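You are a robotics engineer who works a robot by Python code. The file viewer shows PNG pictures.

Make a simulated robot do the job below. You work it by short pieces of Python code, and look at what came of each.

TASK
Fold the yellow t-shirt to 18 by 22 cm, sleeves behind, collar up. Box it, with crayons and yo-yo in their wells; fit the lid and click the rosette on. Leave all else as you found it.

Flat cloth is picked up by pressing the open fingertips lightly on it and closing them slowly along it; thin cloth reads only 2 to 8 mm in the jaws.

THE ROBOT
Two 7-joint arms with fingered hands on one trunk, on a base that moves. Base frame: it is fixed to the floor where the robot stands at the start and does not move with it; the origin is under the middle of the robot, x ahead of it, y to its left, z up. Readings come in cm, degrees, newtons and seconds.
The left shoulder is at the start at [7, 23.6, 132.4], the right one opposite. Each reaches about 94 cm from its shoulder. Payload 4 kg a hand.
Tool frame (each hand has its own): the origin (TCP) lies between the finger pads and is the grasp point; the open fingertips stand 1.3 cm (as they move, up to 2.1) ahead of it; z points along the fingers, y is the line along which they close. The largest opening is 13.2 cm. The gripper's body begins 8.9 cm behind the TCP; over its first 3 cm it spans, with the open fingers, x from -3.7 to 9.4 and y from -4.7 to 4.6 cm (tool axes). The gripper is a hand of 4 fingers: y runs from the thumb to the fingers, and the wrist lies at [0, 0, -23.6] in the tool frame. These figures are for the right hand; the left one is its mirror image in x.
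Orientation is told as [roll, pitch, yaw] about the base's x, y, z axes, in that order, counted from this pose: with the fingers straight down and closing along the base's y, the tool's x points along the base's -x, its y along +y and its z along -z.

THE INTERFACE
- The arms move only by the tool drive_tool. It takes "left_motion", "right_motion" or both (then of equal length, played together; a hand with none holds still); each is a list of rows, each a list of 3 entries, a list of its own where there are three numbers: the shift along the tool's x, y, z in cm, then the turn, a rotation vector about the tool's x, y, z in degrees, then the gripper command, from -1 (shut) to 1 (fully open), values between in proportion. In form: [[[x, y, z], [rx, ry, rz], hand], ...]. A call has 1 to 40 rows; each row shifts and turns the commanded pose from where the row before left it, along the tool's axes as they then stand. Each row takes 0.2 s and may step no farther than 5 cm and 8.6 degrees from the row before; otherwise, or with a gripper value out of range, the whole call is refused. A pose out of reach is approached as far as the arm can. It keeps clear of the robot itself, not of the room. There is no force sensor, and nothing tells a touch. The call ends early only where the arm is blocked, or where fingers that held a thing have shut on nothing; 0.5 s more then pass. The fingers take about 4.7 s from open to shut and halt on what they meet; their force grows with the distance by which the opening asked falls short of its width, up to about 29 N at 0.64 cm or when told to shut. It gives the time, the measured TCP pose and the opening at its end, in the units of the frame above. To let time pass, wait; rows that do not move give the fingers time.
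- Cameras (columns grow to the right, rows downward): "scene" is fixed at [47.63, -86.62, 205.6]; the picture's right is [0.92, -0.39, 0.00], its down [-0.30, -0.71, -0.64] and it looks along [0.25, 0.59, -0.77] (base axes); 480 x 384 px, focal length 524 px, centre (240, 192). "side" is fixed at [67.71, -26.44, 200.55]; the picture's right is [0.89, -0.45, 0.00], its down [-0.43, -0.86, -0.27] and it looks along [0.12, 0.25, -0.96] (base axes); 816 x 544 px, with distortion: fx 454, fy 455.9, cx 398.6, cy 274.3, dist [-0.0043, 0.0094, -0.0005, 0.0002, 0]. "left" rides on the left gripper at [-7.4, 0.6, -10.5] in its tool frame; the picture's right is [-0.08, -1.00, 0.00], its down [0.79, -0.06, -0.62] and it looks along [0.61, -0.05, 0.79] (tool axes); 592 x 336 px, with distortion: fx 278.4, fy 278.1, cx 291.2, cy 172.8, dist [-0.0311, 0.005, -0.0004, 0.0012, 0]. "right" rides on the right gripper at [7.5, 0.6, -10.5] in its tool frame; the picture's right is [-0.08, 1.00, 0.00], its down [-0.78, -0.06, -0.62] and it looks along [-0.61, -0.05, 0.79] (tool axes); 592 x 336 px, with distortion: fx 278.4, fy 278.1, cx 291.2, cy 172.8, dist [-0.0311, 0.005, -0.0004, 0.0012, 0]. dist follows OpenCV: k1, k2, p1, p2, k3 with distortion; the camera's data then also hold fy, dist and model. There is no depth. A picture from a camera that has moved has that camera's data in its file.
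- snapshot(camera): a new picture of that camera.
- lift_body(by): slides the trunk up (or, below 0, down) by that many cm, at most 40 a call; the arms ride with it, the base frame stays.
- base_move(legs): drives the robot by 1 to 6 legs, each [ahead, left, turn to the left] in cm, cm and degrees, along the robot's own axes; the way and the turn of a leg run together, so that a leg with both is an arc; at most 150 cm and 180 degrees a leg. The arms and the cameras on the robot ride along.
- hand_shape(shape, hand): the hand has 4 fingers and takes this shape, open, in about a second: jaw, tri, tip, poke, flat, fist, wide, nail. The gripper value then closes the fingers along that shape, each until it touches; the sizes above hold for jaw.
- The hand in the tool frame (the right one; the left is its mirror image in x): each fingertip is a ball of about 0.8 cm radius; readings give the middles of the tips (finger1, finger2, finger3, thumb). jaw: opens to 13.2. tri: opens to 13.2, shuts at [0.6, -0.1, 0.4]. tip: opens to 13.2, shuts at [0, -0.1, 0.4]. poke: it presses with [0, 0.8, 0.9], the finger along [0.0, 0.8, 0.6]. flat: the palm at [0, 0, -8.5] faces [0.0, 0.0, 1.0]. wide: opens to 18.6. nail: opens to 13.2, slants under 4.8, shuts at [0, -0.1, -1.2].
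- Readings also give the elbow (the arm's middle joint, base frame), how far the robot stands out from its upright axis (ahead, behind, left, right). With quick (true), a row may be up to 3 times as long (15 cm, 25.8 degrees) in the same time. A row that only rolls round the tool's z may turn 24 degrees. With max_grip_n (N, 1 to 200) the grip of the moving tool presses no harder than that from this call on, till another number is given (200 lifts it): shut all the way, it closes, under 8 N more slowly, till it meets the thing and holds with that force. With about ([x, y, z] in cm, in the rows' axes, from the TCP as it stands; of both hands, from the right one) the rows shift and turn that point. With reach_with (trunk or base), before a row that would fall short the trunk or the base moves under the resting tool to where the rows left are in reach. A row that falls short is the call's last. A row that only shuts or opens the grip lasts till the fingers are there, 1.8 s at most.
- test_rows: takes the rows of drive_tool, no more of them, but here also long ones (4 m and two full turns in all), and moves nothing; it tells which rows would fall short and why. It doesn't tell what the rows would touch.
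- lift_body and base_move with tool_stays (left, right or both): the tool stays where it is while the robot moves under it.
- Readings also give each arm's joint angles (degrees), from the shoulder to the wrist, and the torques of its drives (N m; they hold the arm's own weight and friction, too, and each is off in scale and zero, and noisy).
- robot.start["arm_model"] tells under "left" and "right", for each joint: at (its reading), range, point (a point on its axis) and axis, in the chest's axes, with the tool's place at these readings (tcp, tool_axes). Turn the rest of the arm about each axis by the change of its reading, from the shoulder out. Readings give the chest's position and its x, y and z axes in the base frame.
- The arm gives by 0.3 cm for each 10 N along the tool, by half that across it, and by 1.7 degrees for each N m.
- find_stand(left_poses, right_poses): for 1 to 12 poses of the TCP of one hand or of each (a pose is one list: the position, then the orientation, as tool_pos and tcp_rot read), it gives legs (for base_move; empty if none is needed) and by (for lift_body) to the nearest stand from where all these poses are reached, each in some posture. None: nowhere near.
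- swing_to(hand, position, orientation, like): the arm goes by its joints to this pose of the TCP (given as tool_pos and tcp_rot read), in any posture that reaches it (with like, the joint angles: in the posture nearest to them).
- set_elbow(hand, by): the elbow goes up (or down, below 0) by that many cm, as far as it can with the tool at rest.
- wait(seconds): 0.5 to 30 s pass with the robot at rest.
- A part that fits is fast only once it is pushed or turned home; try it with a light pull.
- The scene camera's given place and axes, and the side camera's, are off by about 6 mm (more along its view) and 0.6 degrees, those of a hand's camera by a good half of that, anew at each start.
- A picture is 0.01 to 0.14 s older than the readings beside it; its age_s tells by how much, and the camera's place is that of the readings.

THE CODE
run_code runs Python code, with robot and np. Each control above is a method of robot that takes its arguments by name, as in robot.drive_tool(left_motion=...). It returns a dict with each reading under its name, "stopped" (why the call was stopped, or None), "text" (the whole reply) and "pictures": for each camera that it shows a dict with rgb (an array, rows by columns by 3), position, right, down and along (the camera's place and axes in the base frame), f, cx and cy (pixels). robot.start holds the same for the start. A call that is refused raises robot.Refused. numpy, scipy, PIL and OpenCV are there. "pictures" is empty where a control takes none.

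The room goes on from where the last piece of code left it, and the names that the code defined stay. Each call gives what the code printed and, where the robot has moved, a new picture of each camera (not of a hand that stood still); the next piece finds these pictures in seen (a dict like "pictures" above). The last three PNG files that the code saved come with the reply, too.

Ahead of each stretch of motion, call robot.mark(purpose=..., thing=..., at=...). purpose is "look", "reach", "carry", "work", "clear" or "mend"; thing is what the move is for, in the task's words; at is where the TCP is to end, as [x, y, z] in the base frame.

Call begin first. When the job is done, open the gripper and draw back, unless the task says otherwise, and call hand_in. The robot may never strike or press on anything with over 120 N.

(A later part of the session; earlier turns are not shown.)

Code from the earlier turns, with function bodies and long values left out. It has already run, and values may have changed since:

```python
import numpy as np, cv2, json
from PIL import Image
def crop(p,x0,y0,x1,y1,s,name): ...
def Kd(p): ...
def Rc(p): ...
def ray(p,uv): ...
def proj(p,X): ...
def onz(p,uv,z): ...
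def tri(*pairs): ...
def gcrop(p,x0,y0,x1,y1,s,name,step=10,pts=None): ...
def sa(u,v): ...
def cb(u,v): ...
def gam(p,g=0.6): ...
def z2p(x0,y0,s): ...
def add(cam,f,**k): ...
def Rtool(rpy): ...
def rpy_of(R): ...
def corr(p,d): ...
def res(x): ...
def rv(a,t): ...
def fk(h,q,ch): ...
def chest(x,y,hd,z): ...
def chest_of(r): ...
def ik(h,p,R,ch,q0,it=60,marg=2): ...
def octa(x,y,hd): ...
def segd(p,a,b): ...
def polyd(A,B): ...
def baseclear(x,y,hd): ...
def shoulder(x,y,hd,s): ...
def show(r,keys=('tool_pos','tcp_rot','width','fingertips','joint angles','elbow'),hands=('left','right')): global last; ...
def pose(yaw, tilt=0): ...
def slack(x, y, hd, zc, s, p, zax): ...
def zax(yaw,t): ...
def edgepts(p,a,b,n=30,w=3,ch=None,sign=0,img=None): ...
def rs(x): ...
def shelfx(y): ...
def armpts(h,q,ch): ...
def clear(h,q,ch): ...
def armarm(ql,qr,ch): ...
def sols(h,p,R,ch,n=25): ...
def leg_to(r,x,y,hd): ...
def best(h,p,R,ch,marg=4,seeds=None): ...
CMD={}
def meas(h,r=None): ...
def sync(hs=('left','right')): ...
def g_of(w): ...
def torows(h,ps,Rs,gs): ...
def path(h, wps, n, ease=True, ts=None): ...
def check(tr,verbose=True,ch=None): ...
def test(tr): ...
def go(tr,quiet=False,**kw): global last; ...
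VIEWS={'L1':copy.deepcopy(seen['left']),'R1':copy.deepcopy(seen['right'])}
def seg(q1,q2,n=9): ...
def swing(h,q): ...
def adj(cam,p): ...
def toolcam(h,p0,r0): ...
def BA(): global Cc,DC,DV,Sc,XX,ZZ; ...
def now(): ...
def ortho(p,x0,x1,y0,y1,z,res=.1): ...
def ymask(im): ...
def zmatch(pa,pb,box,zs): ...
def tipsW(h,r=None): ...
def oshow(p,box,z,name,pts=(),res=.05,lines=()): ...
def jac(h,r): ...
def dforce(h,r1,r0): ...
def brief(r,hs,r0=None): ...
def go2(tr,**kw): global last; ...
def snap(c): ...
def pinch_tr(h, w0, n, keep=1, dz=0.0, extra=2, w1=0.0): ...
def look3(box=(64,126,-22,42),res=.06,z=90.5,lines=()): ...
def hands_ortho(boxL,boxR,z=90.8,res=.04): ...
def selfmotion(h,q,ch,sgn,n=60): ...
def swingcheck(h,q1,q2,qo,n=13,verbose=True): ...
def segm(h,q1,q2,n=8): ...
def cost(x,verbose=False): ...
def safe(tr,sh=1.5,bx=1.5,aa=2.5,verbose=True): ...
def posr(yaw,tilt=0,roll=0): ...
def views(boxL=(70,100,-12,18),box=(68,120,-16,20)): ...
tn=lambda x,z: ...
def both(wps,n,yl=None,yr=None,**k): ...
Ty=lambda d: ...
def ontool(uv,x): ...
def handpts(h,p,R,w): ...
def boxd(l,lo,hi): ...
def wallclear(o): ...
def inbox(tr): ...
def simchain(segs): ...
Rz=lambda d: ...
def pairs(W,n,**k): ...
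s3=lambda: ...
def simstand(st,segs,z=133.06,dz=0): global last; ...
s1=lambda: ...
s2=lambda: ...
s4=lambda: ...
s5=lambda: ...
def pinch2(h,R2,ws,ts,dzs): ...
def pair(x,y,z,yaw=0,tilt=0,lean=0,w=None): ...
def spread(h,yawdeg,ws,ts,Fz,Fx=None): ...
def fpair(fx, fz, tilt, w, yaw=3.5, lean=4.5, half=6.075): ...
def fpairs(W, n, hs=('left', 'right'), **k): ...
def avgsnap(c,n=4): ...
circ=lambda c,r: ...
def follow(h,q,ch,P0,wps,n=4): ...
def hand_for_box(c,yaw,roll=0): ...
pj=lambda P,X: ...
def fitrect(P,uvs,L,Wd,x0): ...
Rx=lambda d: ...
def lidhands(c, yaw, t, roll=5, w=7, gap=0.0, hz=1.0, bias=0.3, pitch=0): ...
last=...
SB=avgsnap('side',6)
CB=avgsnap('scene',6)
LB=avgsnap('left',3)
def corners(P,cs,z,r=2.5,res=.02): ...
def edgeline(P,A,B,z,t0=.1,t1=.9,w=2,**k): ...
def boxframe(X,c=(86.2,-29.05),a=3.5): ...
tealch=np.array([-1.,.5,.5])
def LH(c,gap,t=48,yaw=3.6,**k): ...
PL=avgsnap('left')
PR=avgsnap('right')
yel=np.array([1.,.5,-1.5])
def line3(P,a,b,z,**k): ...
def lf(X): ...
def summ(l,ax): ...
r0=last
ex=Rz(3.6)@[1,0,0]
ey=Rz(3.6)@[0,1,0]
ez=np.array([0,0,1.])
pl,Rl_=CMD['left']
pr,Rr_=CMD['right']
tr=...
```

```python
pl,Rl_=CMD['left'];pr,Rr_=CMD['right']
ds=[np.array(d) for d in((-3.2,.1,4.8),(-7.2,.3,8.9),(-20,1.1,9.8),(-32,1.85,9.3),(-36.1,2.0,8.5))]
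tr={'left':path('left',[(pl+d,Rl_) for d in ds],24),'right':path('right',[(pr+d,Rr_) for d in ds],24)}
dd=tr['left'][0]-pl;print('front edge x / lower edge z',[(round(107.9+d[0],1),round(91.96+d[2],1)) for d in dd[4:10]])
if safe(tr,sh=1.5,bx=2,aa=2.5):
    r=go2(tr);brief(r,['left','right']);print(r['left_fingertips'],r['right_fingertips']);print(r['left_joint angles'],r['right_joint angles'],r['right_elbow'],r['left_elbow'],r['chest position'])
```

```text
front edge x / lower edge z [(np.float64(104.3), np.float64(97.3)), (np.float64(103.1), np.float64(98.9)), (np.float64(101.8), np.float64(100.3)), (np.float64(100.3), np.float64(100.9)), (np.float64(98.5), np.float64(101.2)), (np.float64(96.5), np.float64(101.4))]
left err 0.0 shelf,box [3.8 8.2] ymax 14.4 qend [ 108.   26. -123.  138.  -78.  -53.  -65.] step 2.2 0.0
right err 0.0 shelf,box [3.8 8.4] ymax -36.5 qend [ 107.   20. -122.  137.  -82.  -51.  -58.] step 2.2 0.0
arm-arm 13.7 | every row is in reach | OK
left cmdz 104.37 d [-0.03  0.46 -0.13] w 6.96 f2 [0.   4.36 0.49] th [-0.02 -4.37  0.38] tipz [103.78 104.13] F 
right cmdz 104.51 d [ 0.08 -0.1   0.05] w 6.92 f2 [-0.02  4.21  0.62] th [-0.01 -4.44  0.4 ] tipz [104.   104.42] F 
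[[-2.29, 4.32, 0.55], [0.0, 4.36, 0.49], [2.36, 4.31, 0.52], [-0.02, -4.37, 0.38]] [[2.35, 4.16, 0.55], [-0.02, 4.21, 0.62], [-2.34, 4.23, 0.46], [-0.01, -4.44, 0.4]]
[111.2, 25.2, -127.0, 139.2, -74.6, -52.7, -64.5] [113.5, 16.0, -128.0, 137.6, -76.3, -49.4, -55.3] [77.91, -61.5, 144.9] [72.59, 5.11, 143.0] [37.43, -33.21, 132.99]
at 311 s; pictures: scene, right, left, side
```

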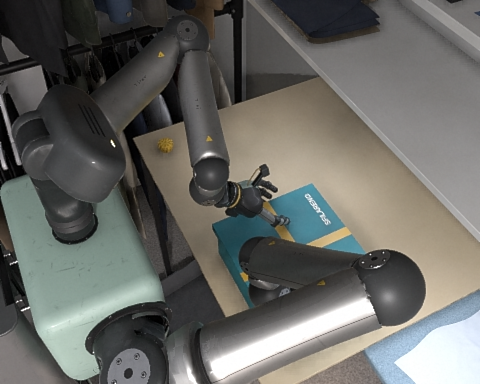

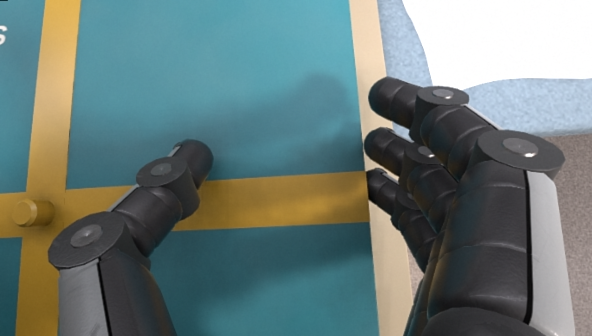

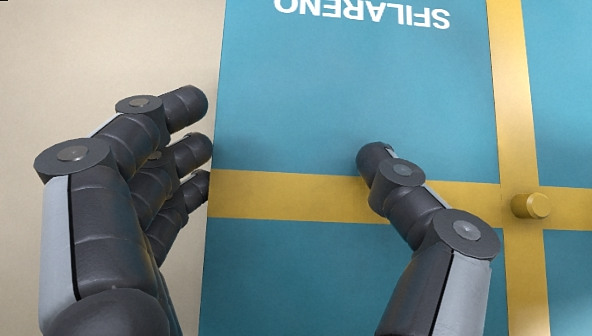

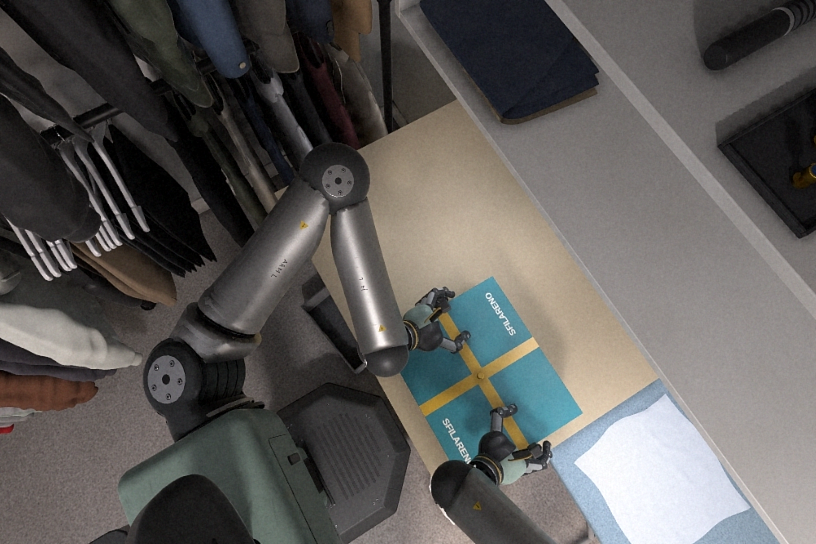

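```python
S=avgsnap('side',6);C=avgsnap('scene',6)
def rect(c,a,L,Wd): return [tuple(np.array(c)+Rz(a)[:2,:2]@[sx*L/2,sy*Wd/2]) for sx,sy in((-1,1),(1,1),(1,-1),(-1,-1))]
LID=rect((86.2,-29.05),3.5,28.6,34.25)
zt=102.55
a=oshow(S,(68,105,-50,-8),zt,None,[(86.2,-29.05)],.045,[LID+LID[:1]]);b=oshow(C,(68,105,-50,-8),zt,None,[(86.2,-29.05)],.045,[LID+LID[:1]]);Image.fromarray(np.hstack([a,b])).save('a.png')
```

```text
at 311 s; pictures: a.png
```

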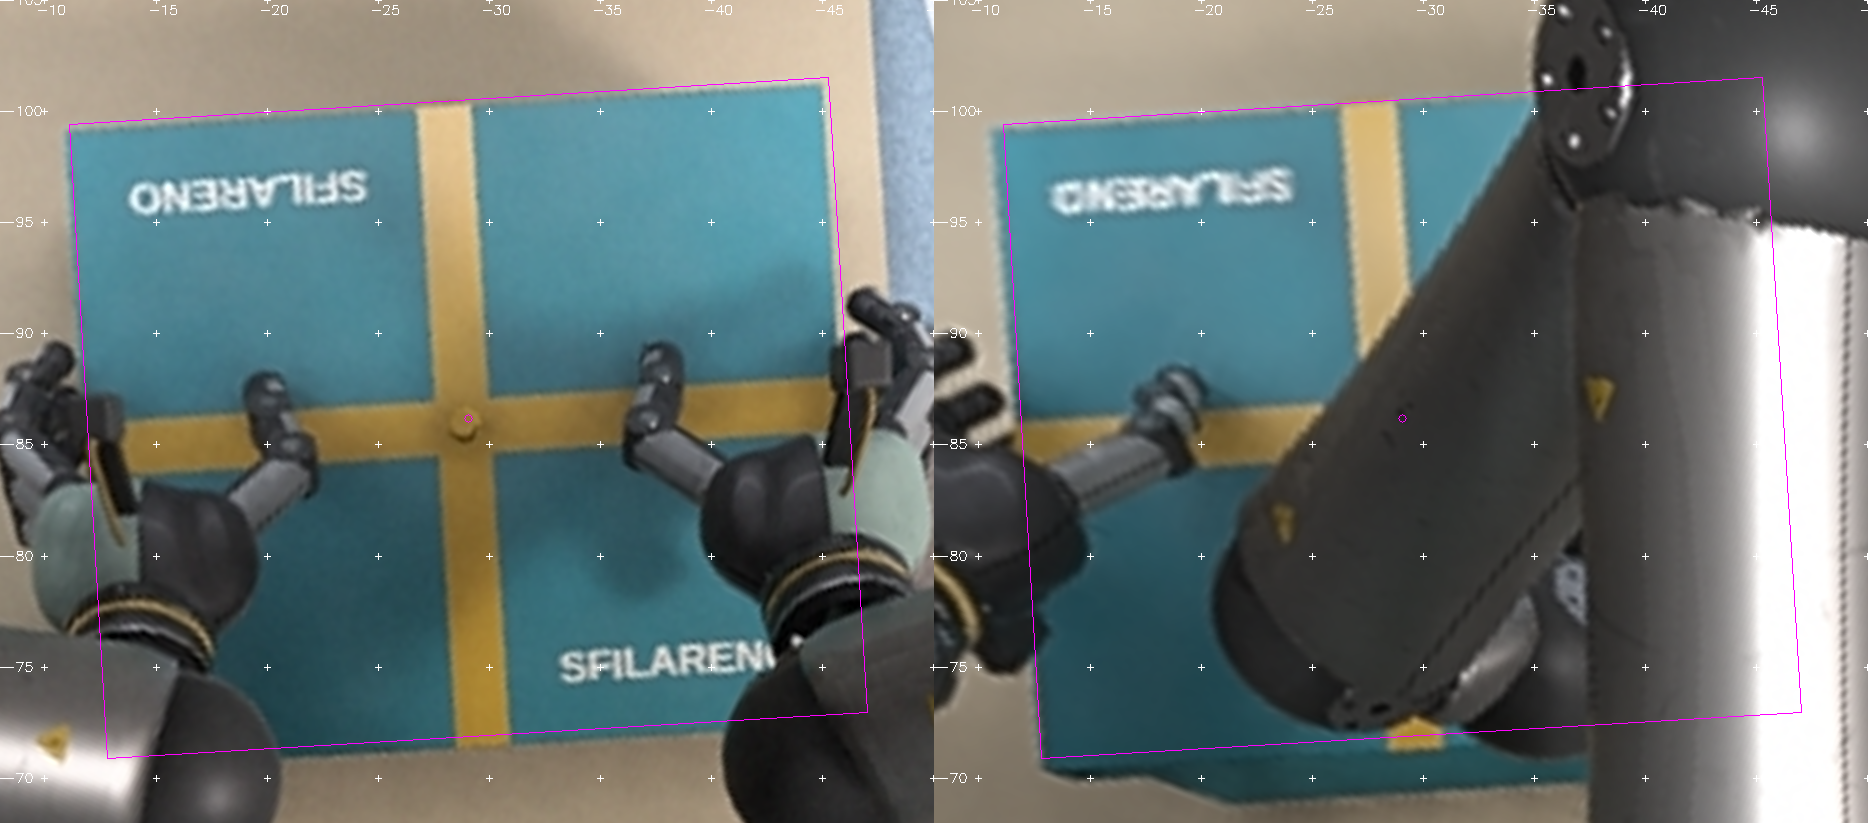

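```python
def bl(P,ab,z,ax,**k):
    A,B=[Rz(3.5)[:2,:2]@np.array(q,float)+[86.2,-29.05] for q in ab];return summ(boxframe(edgeline(P,A,B,z,0,1,**k)),ax)
for z in(102.55,102.9):
  for nm,P in(('side',S),('scene',C)):
    o={'backL':bl(P,((14.1,3),(14.1,16)),z,0,w=3,ch=tealch),'left':bl(P,((5,17.3),(13,17.3)),z,1,w=3,ch=tealch),
       'ribL':bl(P,((5,1.4),(13,1.4)),z,1,w=3,ch=yel),'ribR':bl(P,((6,-1),(13,-1)),z,1,w=3,ch=yel),'xfar':bl(P,((.9,2.5),(.9,7.5)) if nm=='side' else ((.9,4),(.9,7.5)),z,0,w=3,ch=yel),'xnear':bl(P,((-1.5,2.5),(-1.5,6)) if nm=='side' else ((-1.5,5.3),(-1.5,8)),z,0,w=3,ch=yel)}
    if nm=='side': o.update({'backR':bl(P,((14.1,-3),(14.1,-16)),z,0,w=3,ch=tealch),'right':bl(P,((5,-17),(13,-17)),z,1,w=3,ch=tealch),'ribLn':bl(P,((-13,1.4),(-3,1.4)),z,1,w=3,ch=yel),'ribRn':bl(P,((-13,-1),(-3,-1)),z,1,w=3,ch=yel),'xfarR':bl(P,((.9,-10),(.9,-16)),z,0,w=3,ch=yel),'xnearR':bl(P,((-1.5,-2),(-1.5,-7)),z,0,w=3,ch=yel),'front':bl(P,((-14.6,8),(-14.6,-10)),z,0,w=3,ch=tealch)})
    print(z,nm,o)
# box from the close hand views
PRw=adj('right',VIEWS['Rw'])
gcrop(LB,70,0,560,310,3,'a.png',step=20)
gcrop(VIEWS['Llid'],440,0,592,60,7,'b.png')
```

```text
102.55 side {'backL': (14.02, -0.08), 'left': (17.27, 0.31), 'ribL': (1.45, 0.11), 'ribR': (-0.98, -0.01), 'xfar': (0.84, -0.01), 'xnear': (-1.6, -0.22), 'backR': (14.05, -0.08), 'right': (-16.8, -0.15), 'ribLn': (1.43, 0.03), 'ribRn': (-0.97, 0.02), 'xfarR': (0.87, 0.04), 'xnearR': (-1.58, -0.25), 'front': (-14.73, 0.01)}
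102.55 scene {'backL': (14.06, -0.2), 'left': (17.51, 1.11), 'ribL': (1.81, 0.49), 'ribR': (-0.67, 0.43), 'xfar': (0.86, -0.14), 'xnear': (-1.61, -5.39)}
102.9 side {'backL': (13.91, -0.08), 'left': (17.22, 0.32), 'ribL': (1.46, 0.11), 'ribR': (-0.97, 0.03), 'xfar': (0.78, -0.01), 'xnear': (-1.66, -0.19), 'backR': (13.93, -0.08), 'right': (-16.73, -0.16), 'ribLn': (1.44, 0.02), 'ribRn': (-0.96, 0.02), 'xfarR': (0.8, 0.02), 'xnearR': (-1.65, -0.11), 'front': (-14.74, -0.02)}
102.9 scene {'backL': (13.87, -0.2), 'left': (17.26, 1.14), 'ribL': (1.64, 0.62), 'ribR': (-0.85, 0.51), 'xfar': (0.71, 0.04), 'xnear': (-1.76, -3.96)}
at 311 s; pictures: a.png, b.png
```

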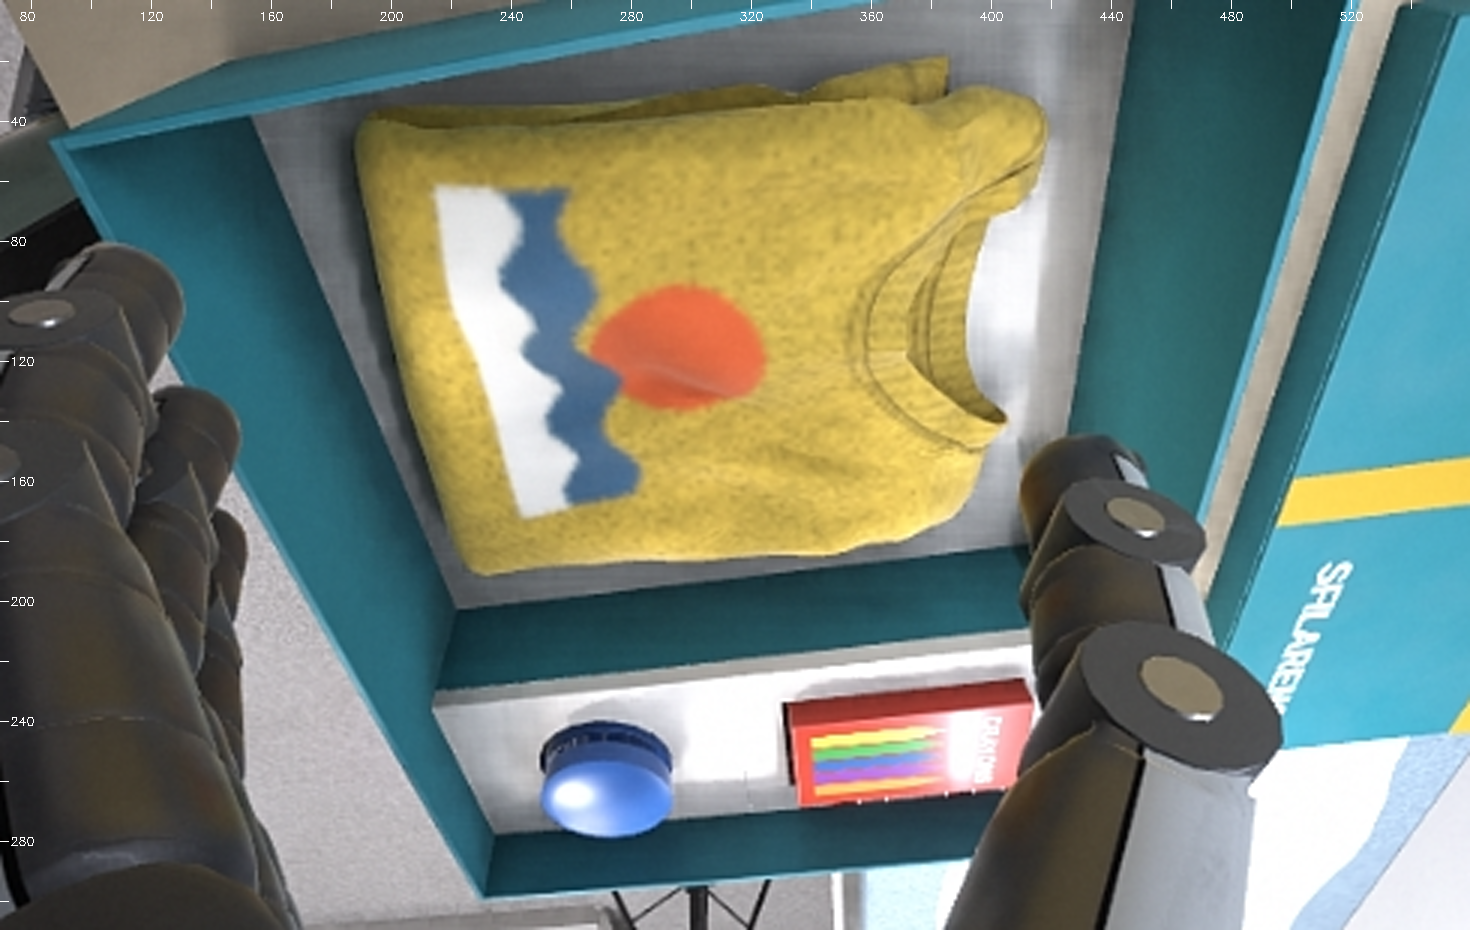

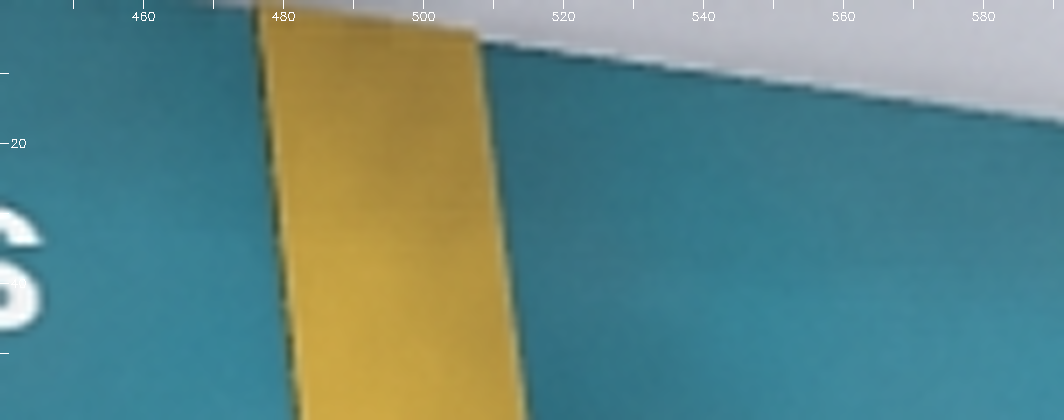

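```python
def pl_(P,a,b,z,ax,**k): return summ(boxframe(np.array([onz(P,u,z)[:2] for u in edgepts(P,a,b,n=20,w=2,**k)])),ax)
for z in(99.8,100.0,100.2):
    print(z,'front outer',pl_(LB,(155,175),(225,290),z,0,ch=tealch),'back outer',pl_(LB,(517,20),(484,150),z,0,ch=tealch),'left outer',[boxframe(onz(LB,u,z)[:2]).round(2) for u in((86.7,46.3),(231,298.7))],'right outer',pl_(LB,(240,298),(385,287),z,1,ch=tealch))
# side view: rim edges with plain brightness and with colour
for ch,nm in((tealch,'teal'),(np.array([1,1,1.]),'grey'),(np.array([1,0,0.]),'red')):
    print(nm,'box back',bl(SB,((13.9,-15),(13.9,8)),99.45,0,w=2,ch=ch),'right',bl(SB,((-11,-16.6),(11,-16.6)),99.45,1,w=2,ch=ch),'left',bl(SB,((-13,16.6),(-3,16.6)),99.45,1,w=2,ch=ch),'front foot',bl(SB,((-13.6,-14),(-13.6,14)),89.9,0,w=2,ch=ch),
      '| lid back',bl(S,((14.0,-16),(14.0,-3)),102.95,0,w=2,ch=ch),'right',bl(S,((5,-16.8),(13,-16.8)),102.95,1,w=2,ch=ch),'left',bl(S,((5,17.3),(13,17.3)),102.95,1,w=2,ch=ch),'front foot',bl(S,((-14.7,6),(-14.7,-10)),100.85,0,w=2,ch=ch))
```

```text
99.8 front outer (-13.4, -0.4) back outer (13.95, -3.92) left outer [array([-13.34,  16.66]), array([-13.09, -16.16])] right outer (-16.42, -0.12)
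100.0 front outer (-13.26, -0.4) back outer (13.81, -3.92) left outer [array([-13.2 ,  16.68]), array([-12.95, -15.79])] right outer (-16.05, -0.12)
100.2 front outer (-13.11, -0.4) back outer (13.67, -3.92) left outer [array([-13.05,  16.71]), array([-12.81, -15.41])] right outer (-15.68, -0.12)
teal box back (14.01, -0.18) right (-16.72, 0.07) left (16.62, -0.64) front foot (-13.63, -0.07) | lid back (13.92, -0.07) right (-16.72, -0.15) left (17.22, 0.3) front foot (-14.67, 0.02)
grey box back (13.75, -0.11) right (-16.46, 0.23) left (16.54, 2.11) front foot (-13.66, 0.05) | lid back (13.95, -0.0) right (-16.72, -0.14) left (17.25, -0.07) front foot (-14.73, 0.06)
red box back (13.79, -0.11) right (-16.51, 0.28) left (16.57, 1.65) front foot (-13.67, -0.19) | lid back (13.95, -0.05) right (-16.73, -0.13) left (17.25, 0.1) front foot (-14.72, 0.02)
at 311 s; pictures: none, as the robot has not moved
```

```python
ex=Rz(3.5)@[1,0,0];ey=Rz(3.5)@[0,1,0]
def lidmove(d,pitch=0,yaw=0,sq=0,dzl=0,n=5,mid=None):
    F={h:CMD[h][0]+CMD[h][1]@[2.3*s,4.3,.5] for h,s in(('left',1),('right',-1))};c=(F['left']+F['right'])/2
    Q=Rz(yaw)@rv(ey,np.radians(pitch));out={}
    for h,s in(('left',1),('right',-1)):
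        p,R=CMD[h];out[h]=path(h,[(c+Q@(p-c)+np.array(d)-s*sq*ey+s*dzl*ez,Q@R)],n)
    return out
tr=lidmove(.48*ex-.25*ey-1.0*ez,pitch=.8,sq=.1,dzl=.06)
def lidcheck(z):
    global S,C
    S=avgsnap('side',6);C=avgsnap('scene',6)
    g=lambda P,ab,ax,ch=yel:bl(P,ab,z,ax,w=3,ch=ch)
    a=g(S,((5,1.2),(13,1.2)),1);b=g(S,((6,-1.2),(13,-1.2)),1);c=g(S,((-13,1.2),(-3,1.2)),1);d=g(S,((-13,-1.2),(-3,-1.2)),1)
    e=g(S,((1.3,2.5),(1.3,7.5)),0);f=g(S,((-1.1,2.5),(-1.1,6)),0);e2=g(S,((1.3,-10),(1.3,-16)),0);f2=g(S,((-1.1,-2),(-1.1,-7)),0)
    print('side y far %.2f near %.2f | x left %.2f right %.2f'%((a[0]+b[0])/2,(c[0]+d[0])/2,(e[0]+f[0])/2,(e2[0]+f2[0])/2),'back',g(S,((14.4,3),(14.4,16)),0,tealch),g(S,((14.4,-3),(14.4,-16)),0,tealch))
    a=g(C,((6,1.3),(13,1.3)),1);b=g(C,((7,-1.1),(13,-1.1)),1);print('scene y far %.2f'%((a[0]+b[0])/2),a,b,'left',g(C,((4,17),(13,17)),1,tealch),g(C,((-13.5,17),(-9,17)),1,tealch))
if safe(tr,sh=1.5,bx=1,aa=2.5):
    r=go2(tr);brief(r,['left','right']);lidcheck(101.95)
```

```text
left err 0.0 shelf,box [20.8  7.4] ymax 10.7 qend [ 110.   25. -126.  136.  -72.  -52.  -68.] step 0.3 0.2
right err 0.0 shelf,box [20.7  7.4] ymax -36.7 qend [ 112.   19. -128.  135.  -72.  -50.  -62.] step 0.3 0.2
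arm-arm 13.9 | every row is in reach | OK
left cmdz 103.42 d [ 0.02  0.41 -0.08] w 6.96 f2 [0.   4.36 0.49] th [-0.02 -4.37  0.38] tipz [102.89 103.22] F 
right cmdz 103.44 d [ 0.06 -0.09 -0.02] w 6.99 f2 [-0.02  4.21  0.62] th [-0.01 -4.44  0.4 ] tipz [102.88 103.25] F 
side y far -0.09 near -0.09 | x left 0.06 right 0.05 back (14.33, 0.03) (14.3, 0.08)
scene y far -0.08 (1.18, -0.04) (-1.33, 0.47) left (16.83, 0.4) (16.72, -0.55)
at 313 s; pictures: scene, right, left, side
```

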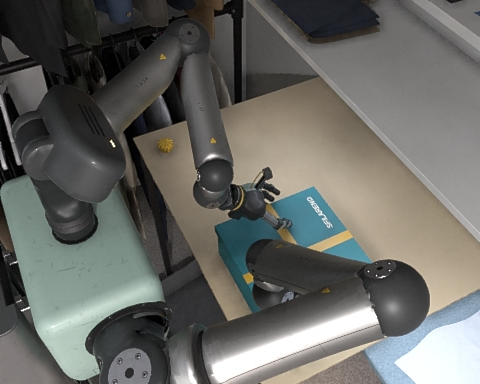

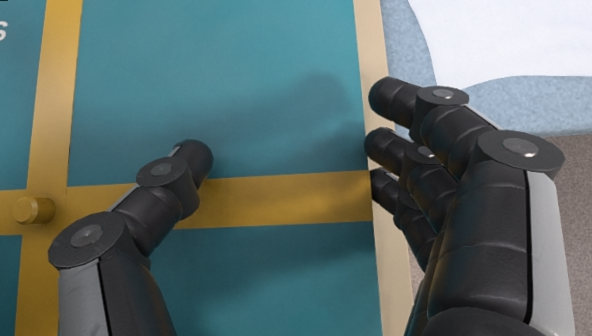

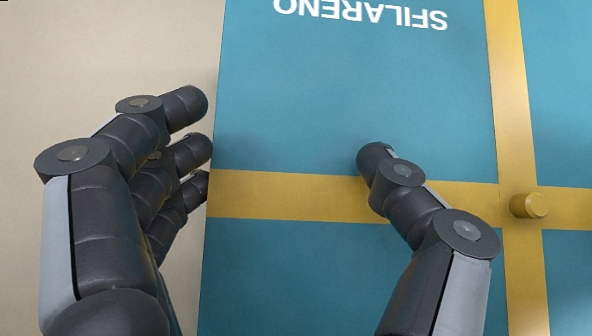

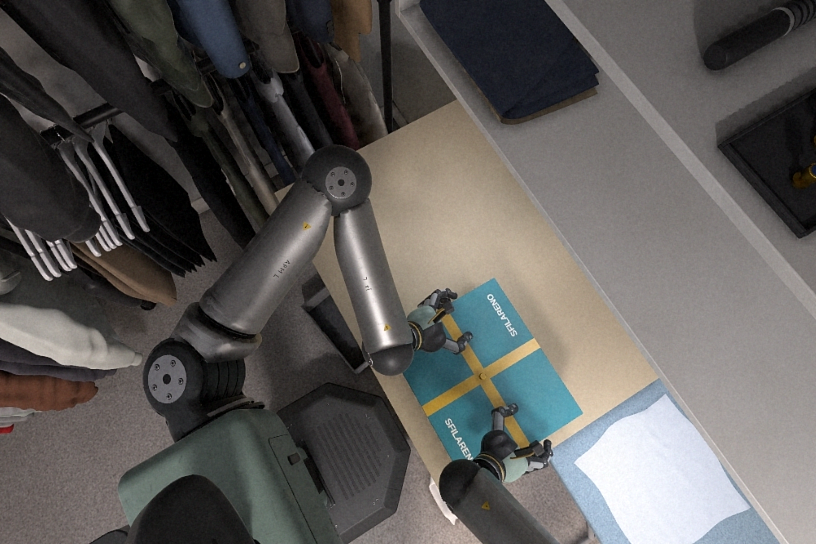

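```python
r0=last
tr=lidmove(.05*ex+.07*ey-1.3*ez,n=7)
r=go2(tr);brief(r,['left','right'],r0);lidcheck(100.65)
```

```text
left cmdz 102.12 d [-0.07  0.36 -0.09] w 6.96 f2 [0.   4.36 0.49] th [ 0.07 -4.37  0.31] tipz [101.58 101.89] F [1. 0. 0.]
right cmdz 102.14 d [ 0.03 -0.16  0.03] w 6.99 f2 [-0.02  4.21  0.62] th [-0.01 -4.44  0.4 ] tipz [101.63 102.  ] F [ 2. -0. -0.]
side y far -0.03 near -0.11 | x left 0.12 right 0.14 back (14.2, -0.04) (14.2, 0.08)
scene y far -0.18 (1.07, -1.25) (-1.43, -0.67) left (16.75, -1.24) (17.17, -5.34)
at 315 s; pictures: scene, right, left, side
```

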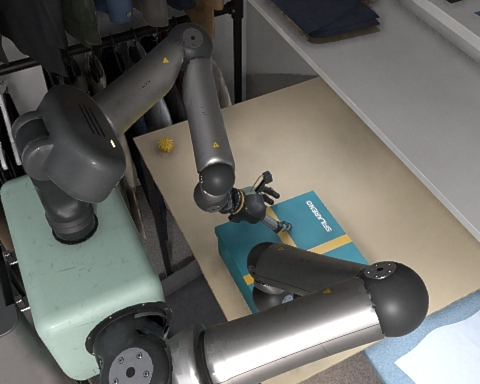

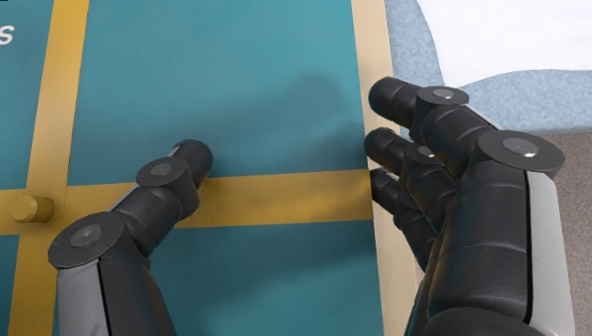

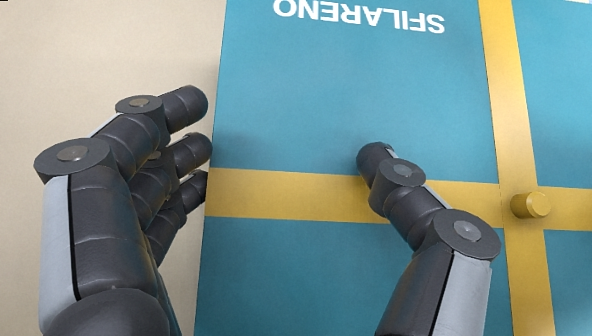

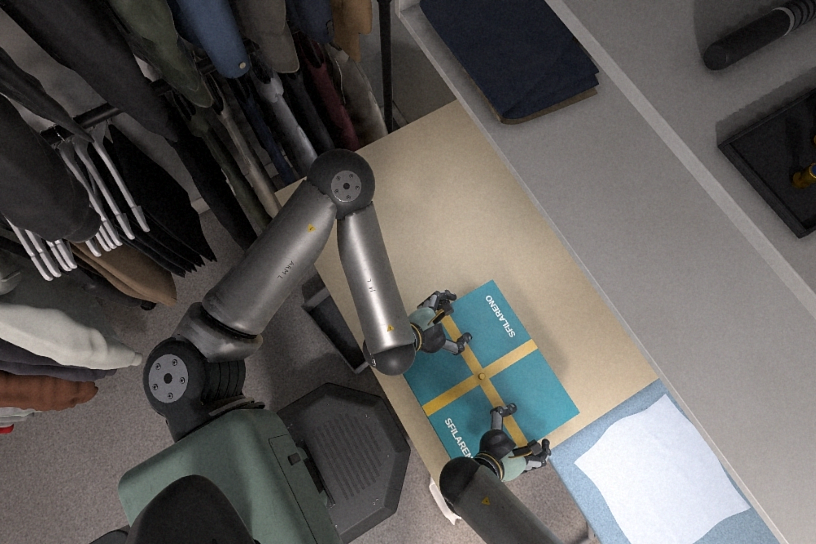

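```python
t1=lidmove(-.3*ex+.05*ez+.04*ey,n=3);c0=dict(CMD)
for h in t1: CMD[h]=(t1[h][0][-1],t1[h][1][-1])
t2=lidmove(-.8*ez,pitch=-.8,n=5);CMD.update(c0)
tr={h:(np.vstack([t1[h][0],t2[h][0]]),t1[h][1]+t2[h][1],np.r_[t1[h][2],t2[h][2]]) for h in t1}
robot.mark(purpose='work',thing='lid',at=[86.2,-16,101.4])
r=go2(tr);brief(r,['left','right'],r0);lidcheck(99.9)
Image.fromarray(C['rgb']).crop((200,170,380,330)).resize((1080,960),Image.LANCZOS).save('a.png')
```

```text
left cmdz 101.38 d [-0.02  0.39 -0.08] w 6.99 f2 [0.   4.36 0.49] th [ 0.07 -4.37  0.31] tipz [100.85 101.17] F [ 1. -1. -1.]
right cmdz 101.40 d [ 0.09 -0.22 -0.01] w 6.96 f2 [-0.02  4.21  0.62] th [-0.01 -4.44  0.4 ] tipz [100.86 101.22] F [ 3. -0. -2.]
side y far 0.03 near 0.00 | x left -0.18 right -0.18 back (14.08, 0.01) (14.05, 0.01)
scene y far 0.04 (1.29, -0.04) (-1.22, -0.02) left (17.08, -0.11) (17.05, -6.69)
at 317 s; pictures: scene, right, left, side, a.png
```

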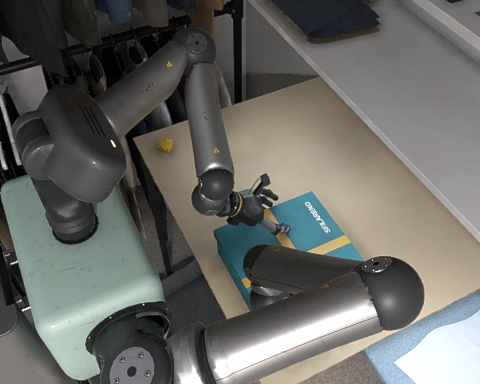

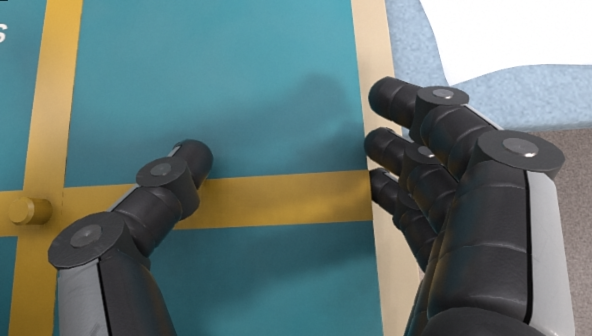

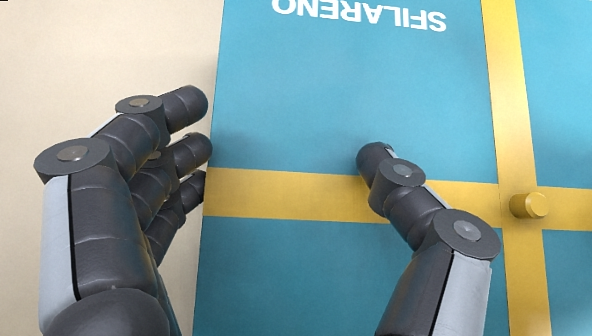

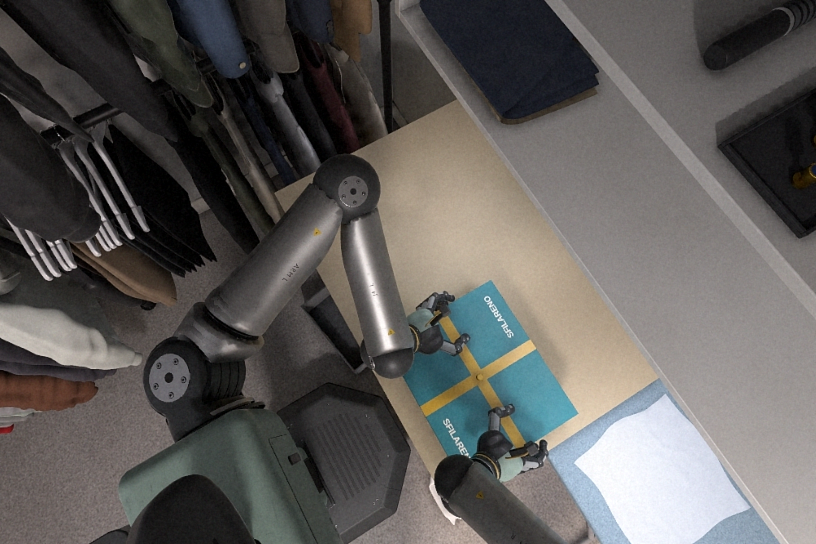

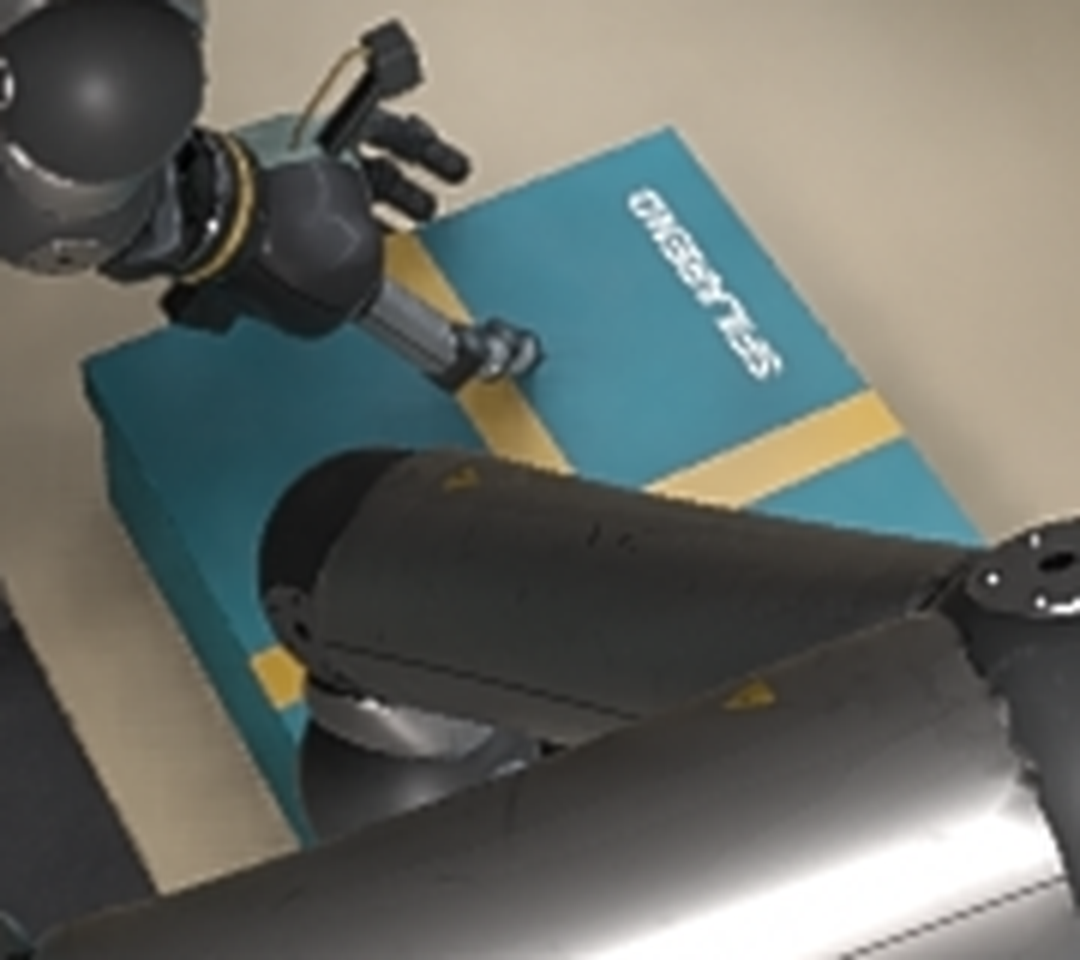

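```python
r0=last
tr=lidmove(-.7*ez+.03*ex,n=5)
r=go2(tr);brief(r,['left','right'],r0);print(r['left_fingertips'],r['right_fingertips']);lidcheck(99.75)
```

```text
left cmdz 100.68 d [-0.07  0.39  0.25] w 7.07 f2 [0.   4.36 0.49] th [ 0.03 -4.54  0.29] tipz [100.44 100.89] F [-2.  3.  9.]
right cmdz 100.70 d [ 0.01 -0.22  0.37] w 6.99 f2 [-0.02  4.21  0.62] th [ 0.01 -4.52  0.47] tipz [100.58 100.83] F [-1.  0.  7.]
[[-2.29, 4.32, 0.55], [0.0, 4.36, 0.49], [2.29, 4.48, 0.56], [0.03, -4.54, 0.29]] [[2.35, 4.16, 0.55], [-0.02, 4.21, 0.62], [-2.3, 4.49, 0.51], [0.01, -4.52, 0.47]]
side y far -0.02 near -0.03 | x left -0.20 right -0.20 back (14.05, -0.05) (14.05, -0.0)
scene y far -0.06 (1.2, 0.04) (-1.32, 0.0) left (16.92, 0.21) (16.87, -5.94)
at 318 s; pictures: scene, right, left, side
```

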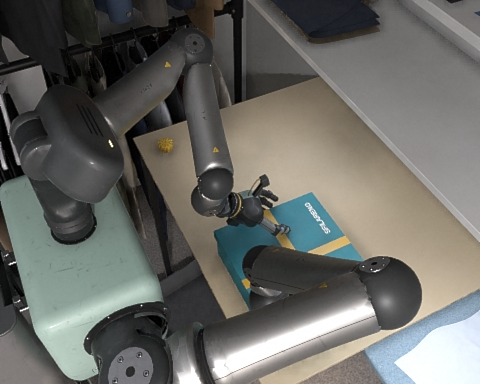

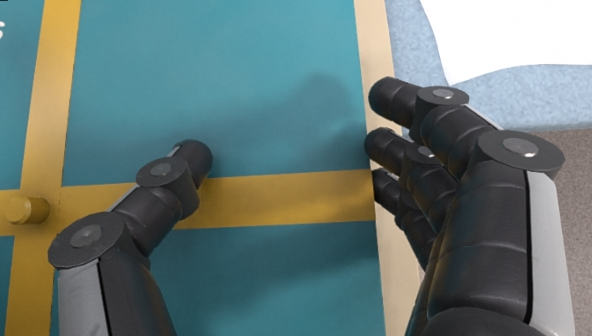

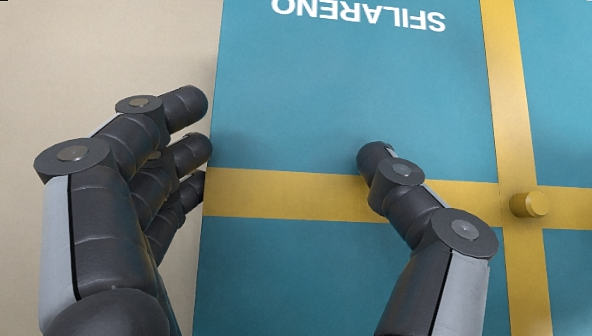

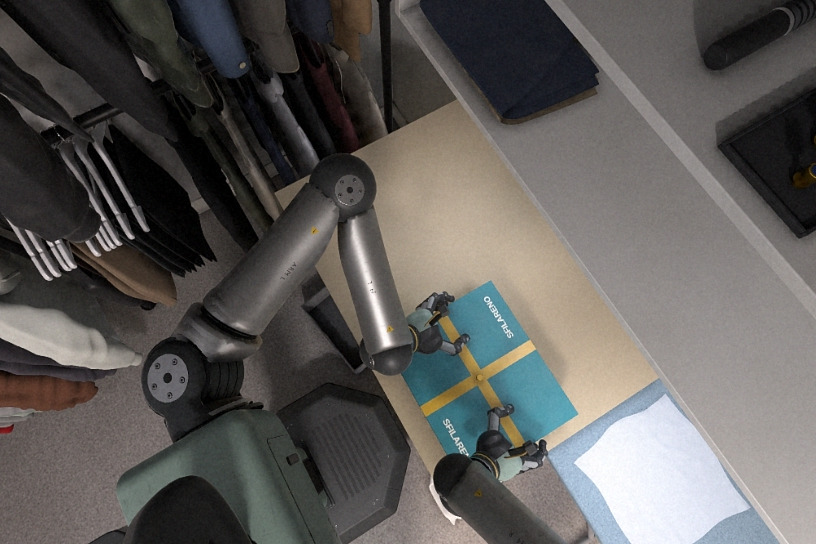

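```python
tr=lidmove(-.7*ez,n=4)
r=go2(tr);brief(r,['left','right'],r0);print(r['left_fingertips'],r['right_fingertips']);lidcheck(99.7);C0=C;S0_=S
foot=lambda P:(bl(P,((-13.7,14),(-13.7,-2)),89.9,0,w=3,ch=tealch))
print('foot',foot(C))
if not r['stopped']:
    tr=lidmove(1.65*ez,n=7)
    r=go2(tr);brief(r,['left','right'],r0);print(r['left_fingertips'],r['right_fingertips']);lidcheck(99.7);print('foot',foot(C))
    cr=lambda P:np.array(Image.fromarray(P['rgb']).crop((205,215,265,315)).resize((600,1000),Image.LANCZOS))
    Image.fromarray(np.hstack([cr(C0),cr(C)])).save('a.png')
```

```text
left cmdz 99.98 d [-0.08  0.41  0.81] w 7.03 f2 [0.   4.36 0.49] th [ 0.11 -4.58  0.29] tipz [100.28 100.71] F [ 1.  7. 21.]
right cmdz 100.00 d [-0.02 -0.25  0.89] w 6.96 f2 [0.01 4.3  0.6 ] th [ 0.05 -4.44  0.34] tipz [100.38 100.83] F [ 2. -2. 18.]
[[-2.29, 4.32, 0.55], [0.0, 4.36, 0.49], [2.29, 4.48, 0.56], [0.11, -4.58, 0.29]] [[2.35, 4.16, 0.55], [0.01, 4.3, 0.6], [-2.3, 4.49, 0.51], [0.05, -4.44, 0.34]]
side y far -0.03 near -0.05 | x left -0.23 right -0.22 back (14.02, -0.06) (14.03, -0.04)
scene y far -0.08 (1.18, 0.02) (-1.33, 0.35) left (16.91, 0.06) (16.84, -7.34)
foot (-13.96, 0.43)
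left cmdz 101.63 d [ 0.02  0.52 -0.05] w 6.92 f2 [0.05 4.26 0.54] th [ 0.08 -4.41  0.38] tipz [101.07 101.38] F [-1.  4.  0.]
right cmdz 101.65 d [ 0.06 -0.26 -0.01] w 7.07 f2 [0.   4.34 0.48] th [ 0.08 -4.49  0.5 ] tipz [101.23 101.45] F [-2. -2.  1.]
[[-2.29, 4.32, 0.55], [0.05, 4.26, 0.54], [2.27, 4.3, 0.49], [0.08, -4.41, 0.38]] [[2.35, 4.16, 0.55], [0.0, 4.34, 0.48], [-2.36, 4.34, 0.59], [0.08, -4.49, 0.5]]
side y far -0.02 near -0.05 | x left 0.03 right 0.01 back (14.19, 0.08) (14.16, 0.05)
scene y far 0.11 (1.37, -1.41) (-1.15, -1.08) left (17.2, -1.39) (17.57, -7.59)
foot (-13.94, 0.11)
at 322 s; pictures: scene, right, left, side, a.png
```

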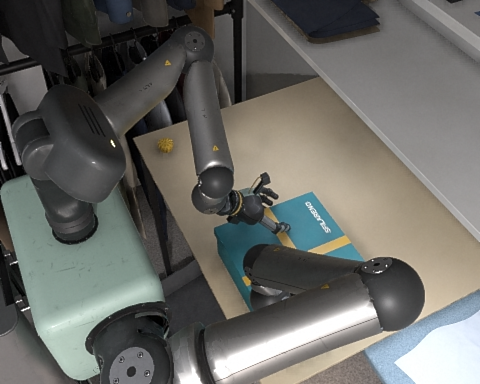

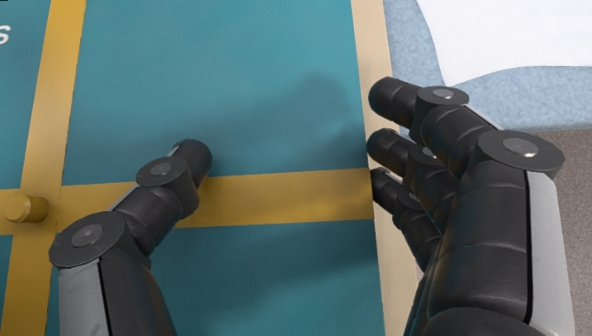

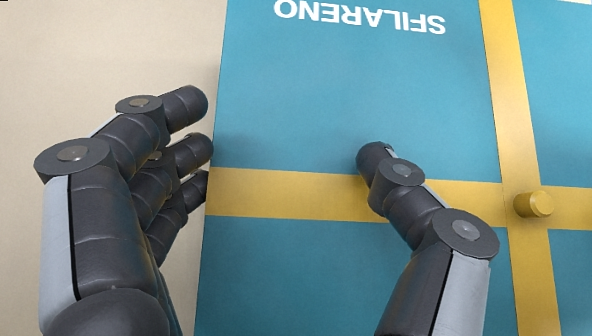

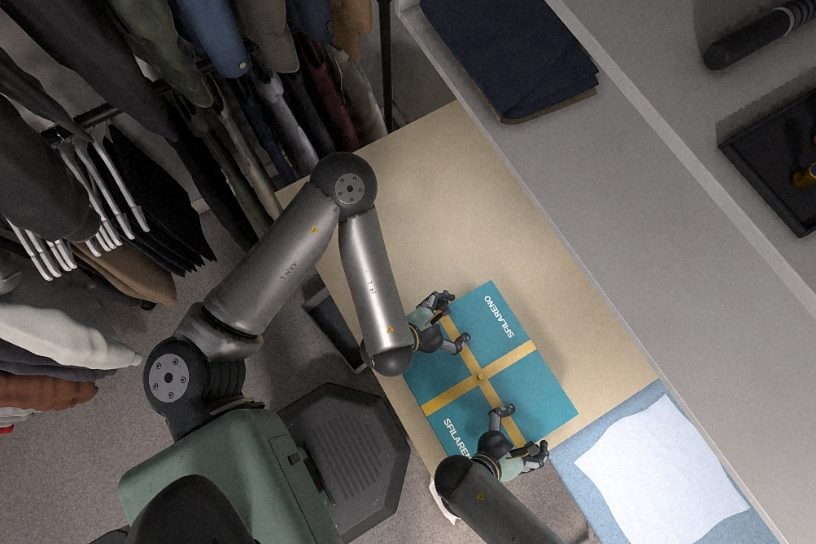

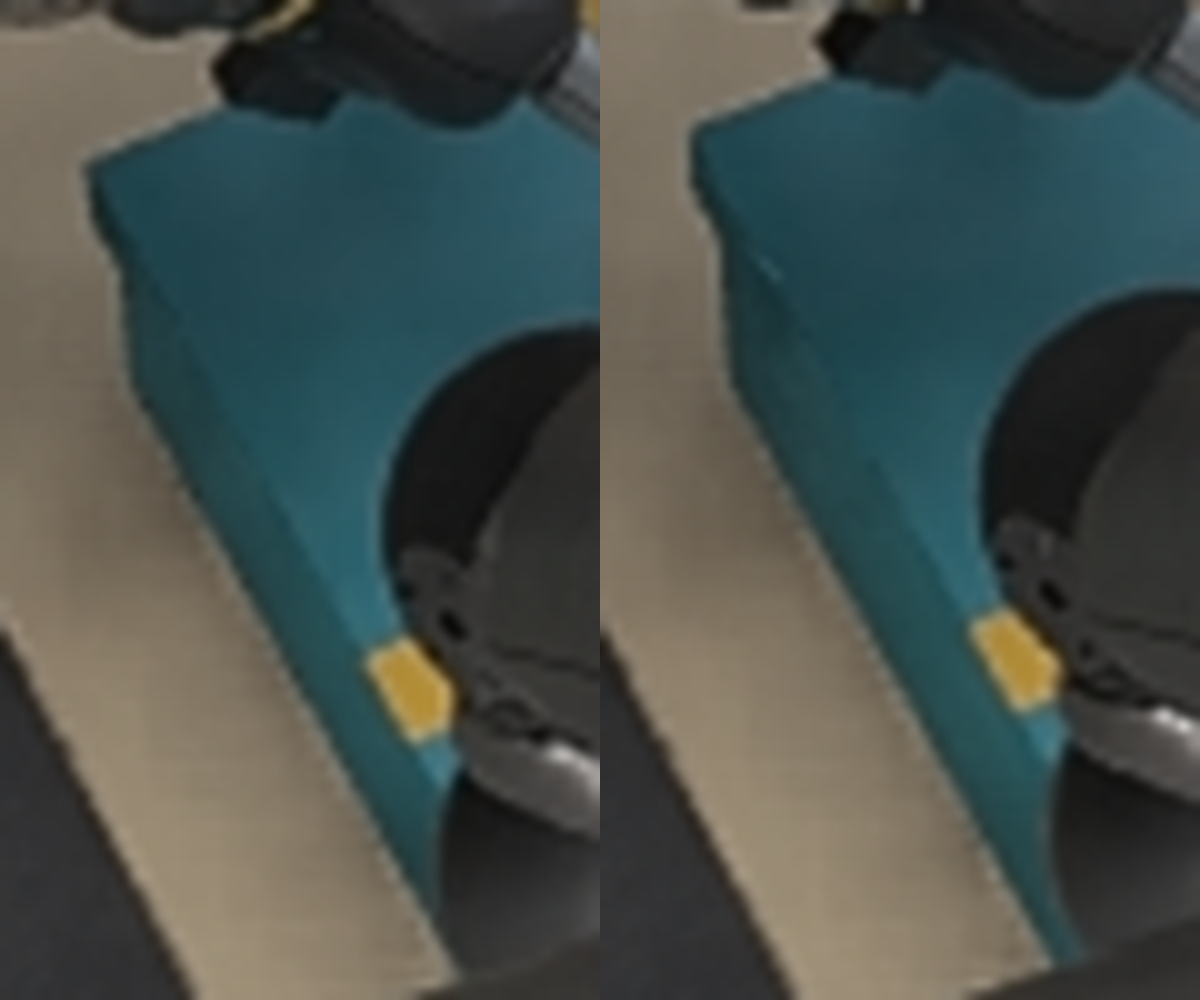

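```python
tr=lidmove(1.85*ez-.03*ex,pitch=-1.7,n=6)
if safe(tr,sh=1.5,bx=1,aa=2.5):
    r=go2(tr);brief(r,['left','right'],r0);lidcheck(102.25)
```

```text
left err 0.0 shelf,box [21.5  5.7] ymax 10.1 qend [ 108.   23. -127.  137.  -77.  -56.  -61.] step 0.4 0.3
right err 0.0 shelf,box [21.4  5.7] ymax -36.2 qend [ 111.   15. -129.  136.  -77.  -53.  -54.] step 0.4 0.3
arm-arm 12.6 | every row is in reach | OK
left cmdz 103.52 d [-0.04  0.46 -0.06] w 6.88 f2 [0.05 4.26 0.54] th [ 0.08 -4.41  0.38] tipz [102.96 103.27] F [-2.  5.  3.]
right cmdz 103.54 d [ 0.08 -0.37  0.03] w 7.03 f2 [0.   4.34 0.48] th [ 0.08 -4.49  0.5 ] tipz [103.17 103.4 ] F [-6. -4.  5.]
side y far -0.02 near -0.05 | x left -0.20 right -0.20 back (13.95, -0.02) (13.96, -0.02)
scene y far -0.07 (0.99, -2.24) (-1.13, -12.61) left (16.71, -1.53) (17.25, -13.97)
at 323 s; pictures: scene, right, left, side
```

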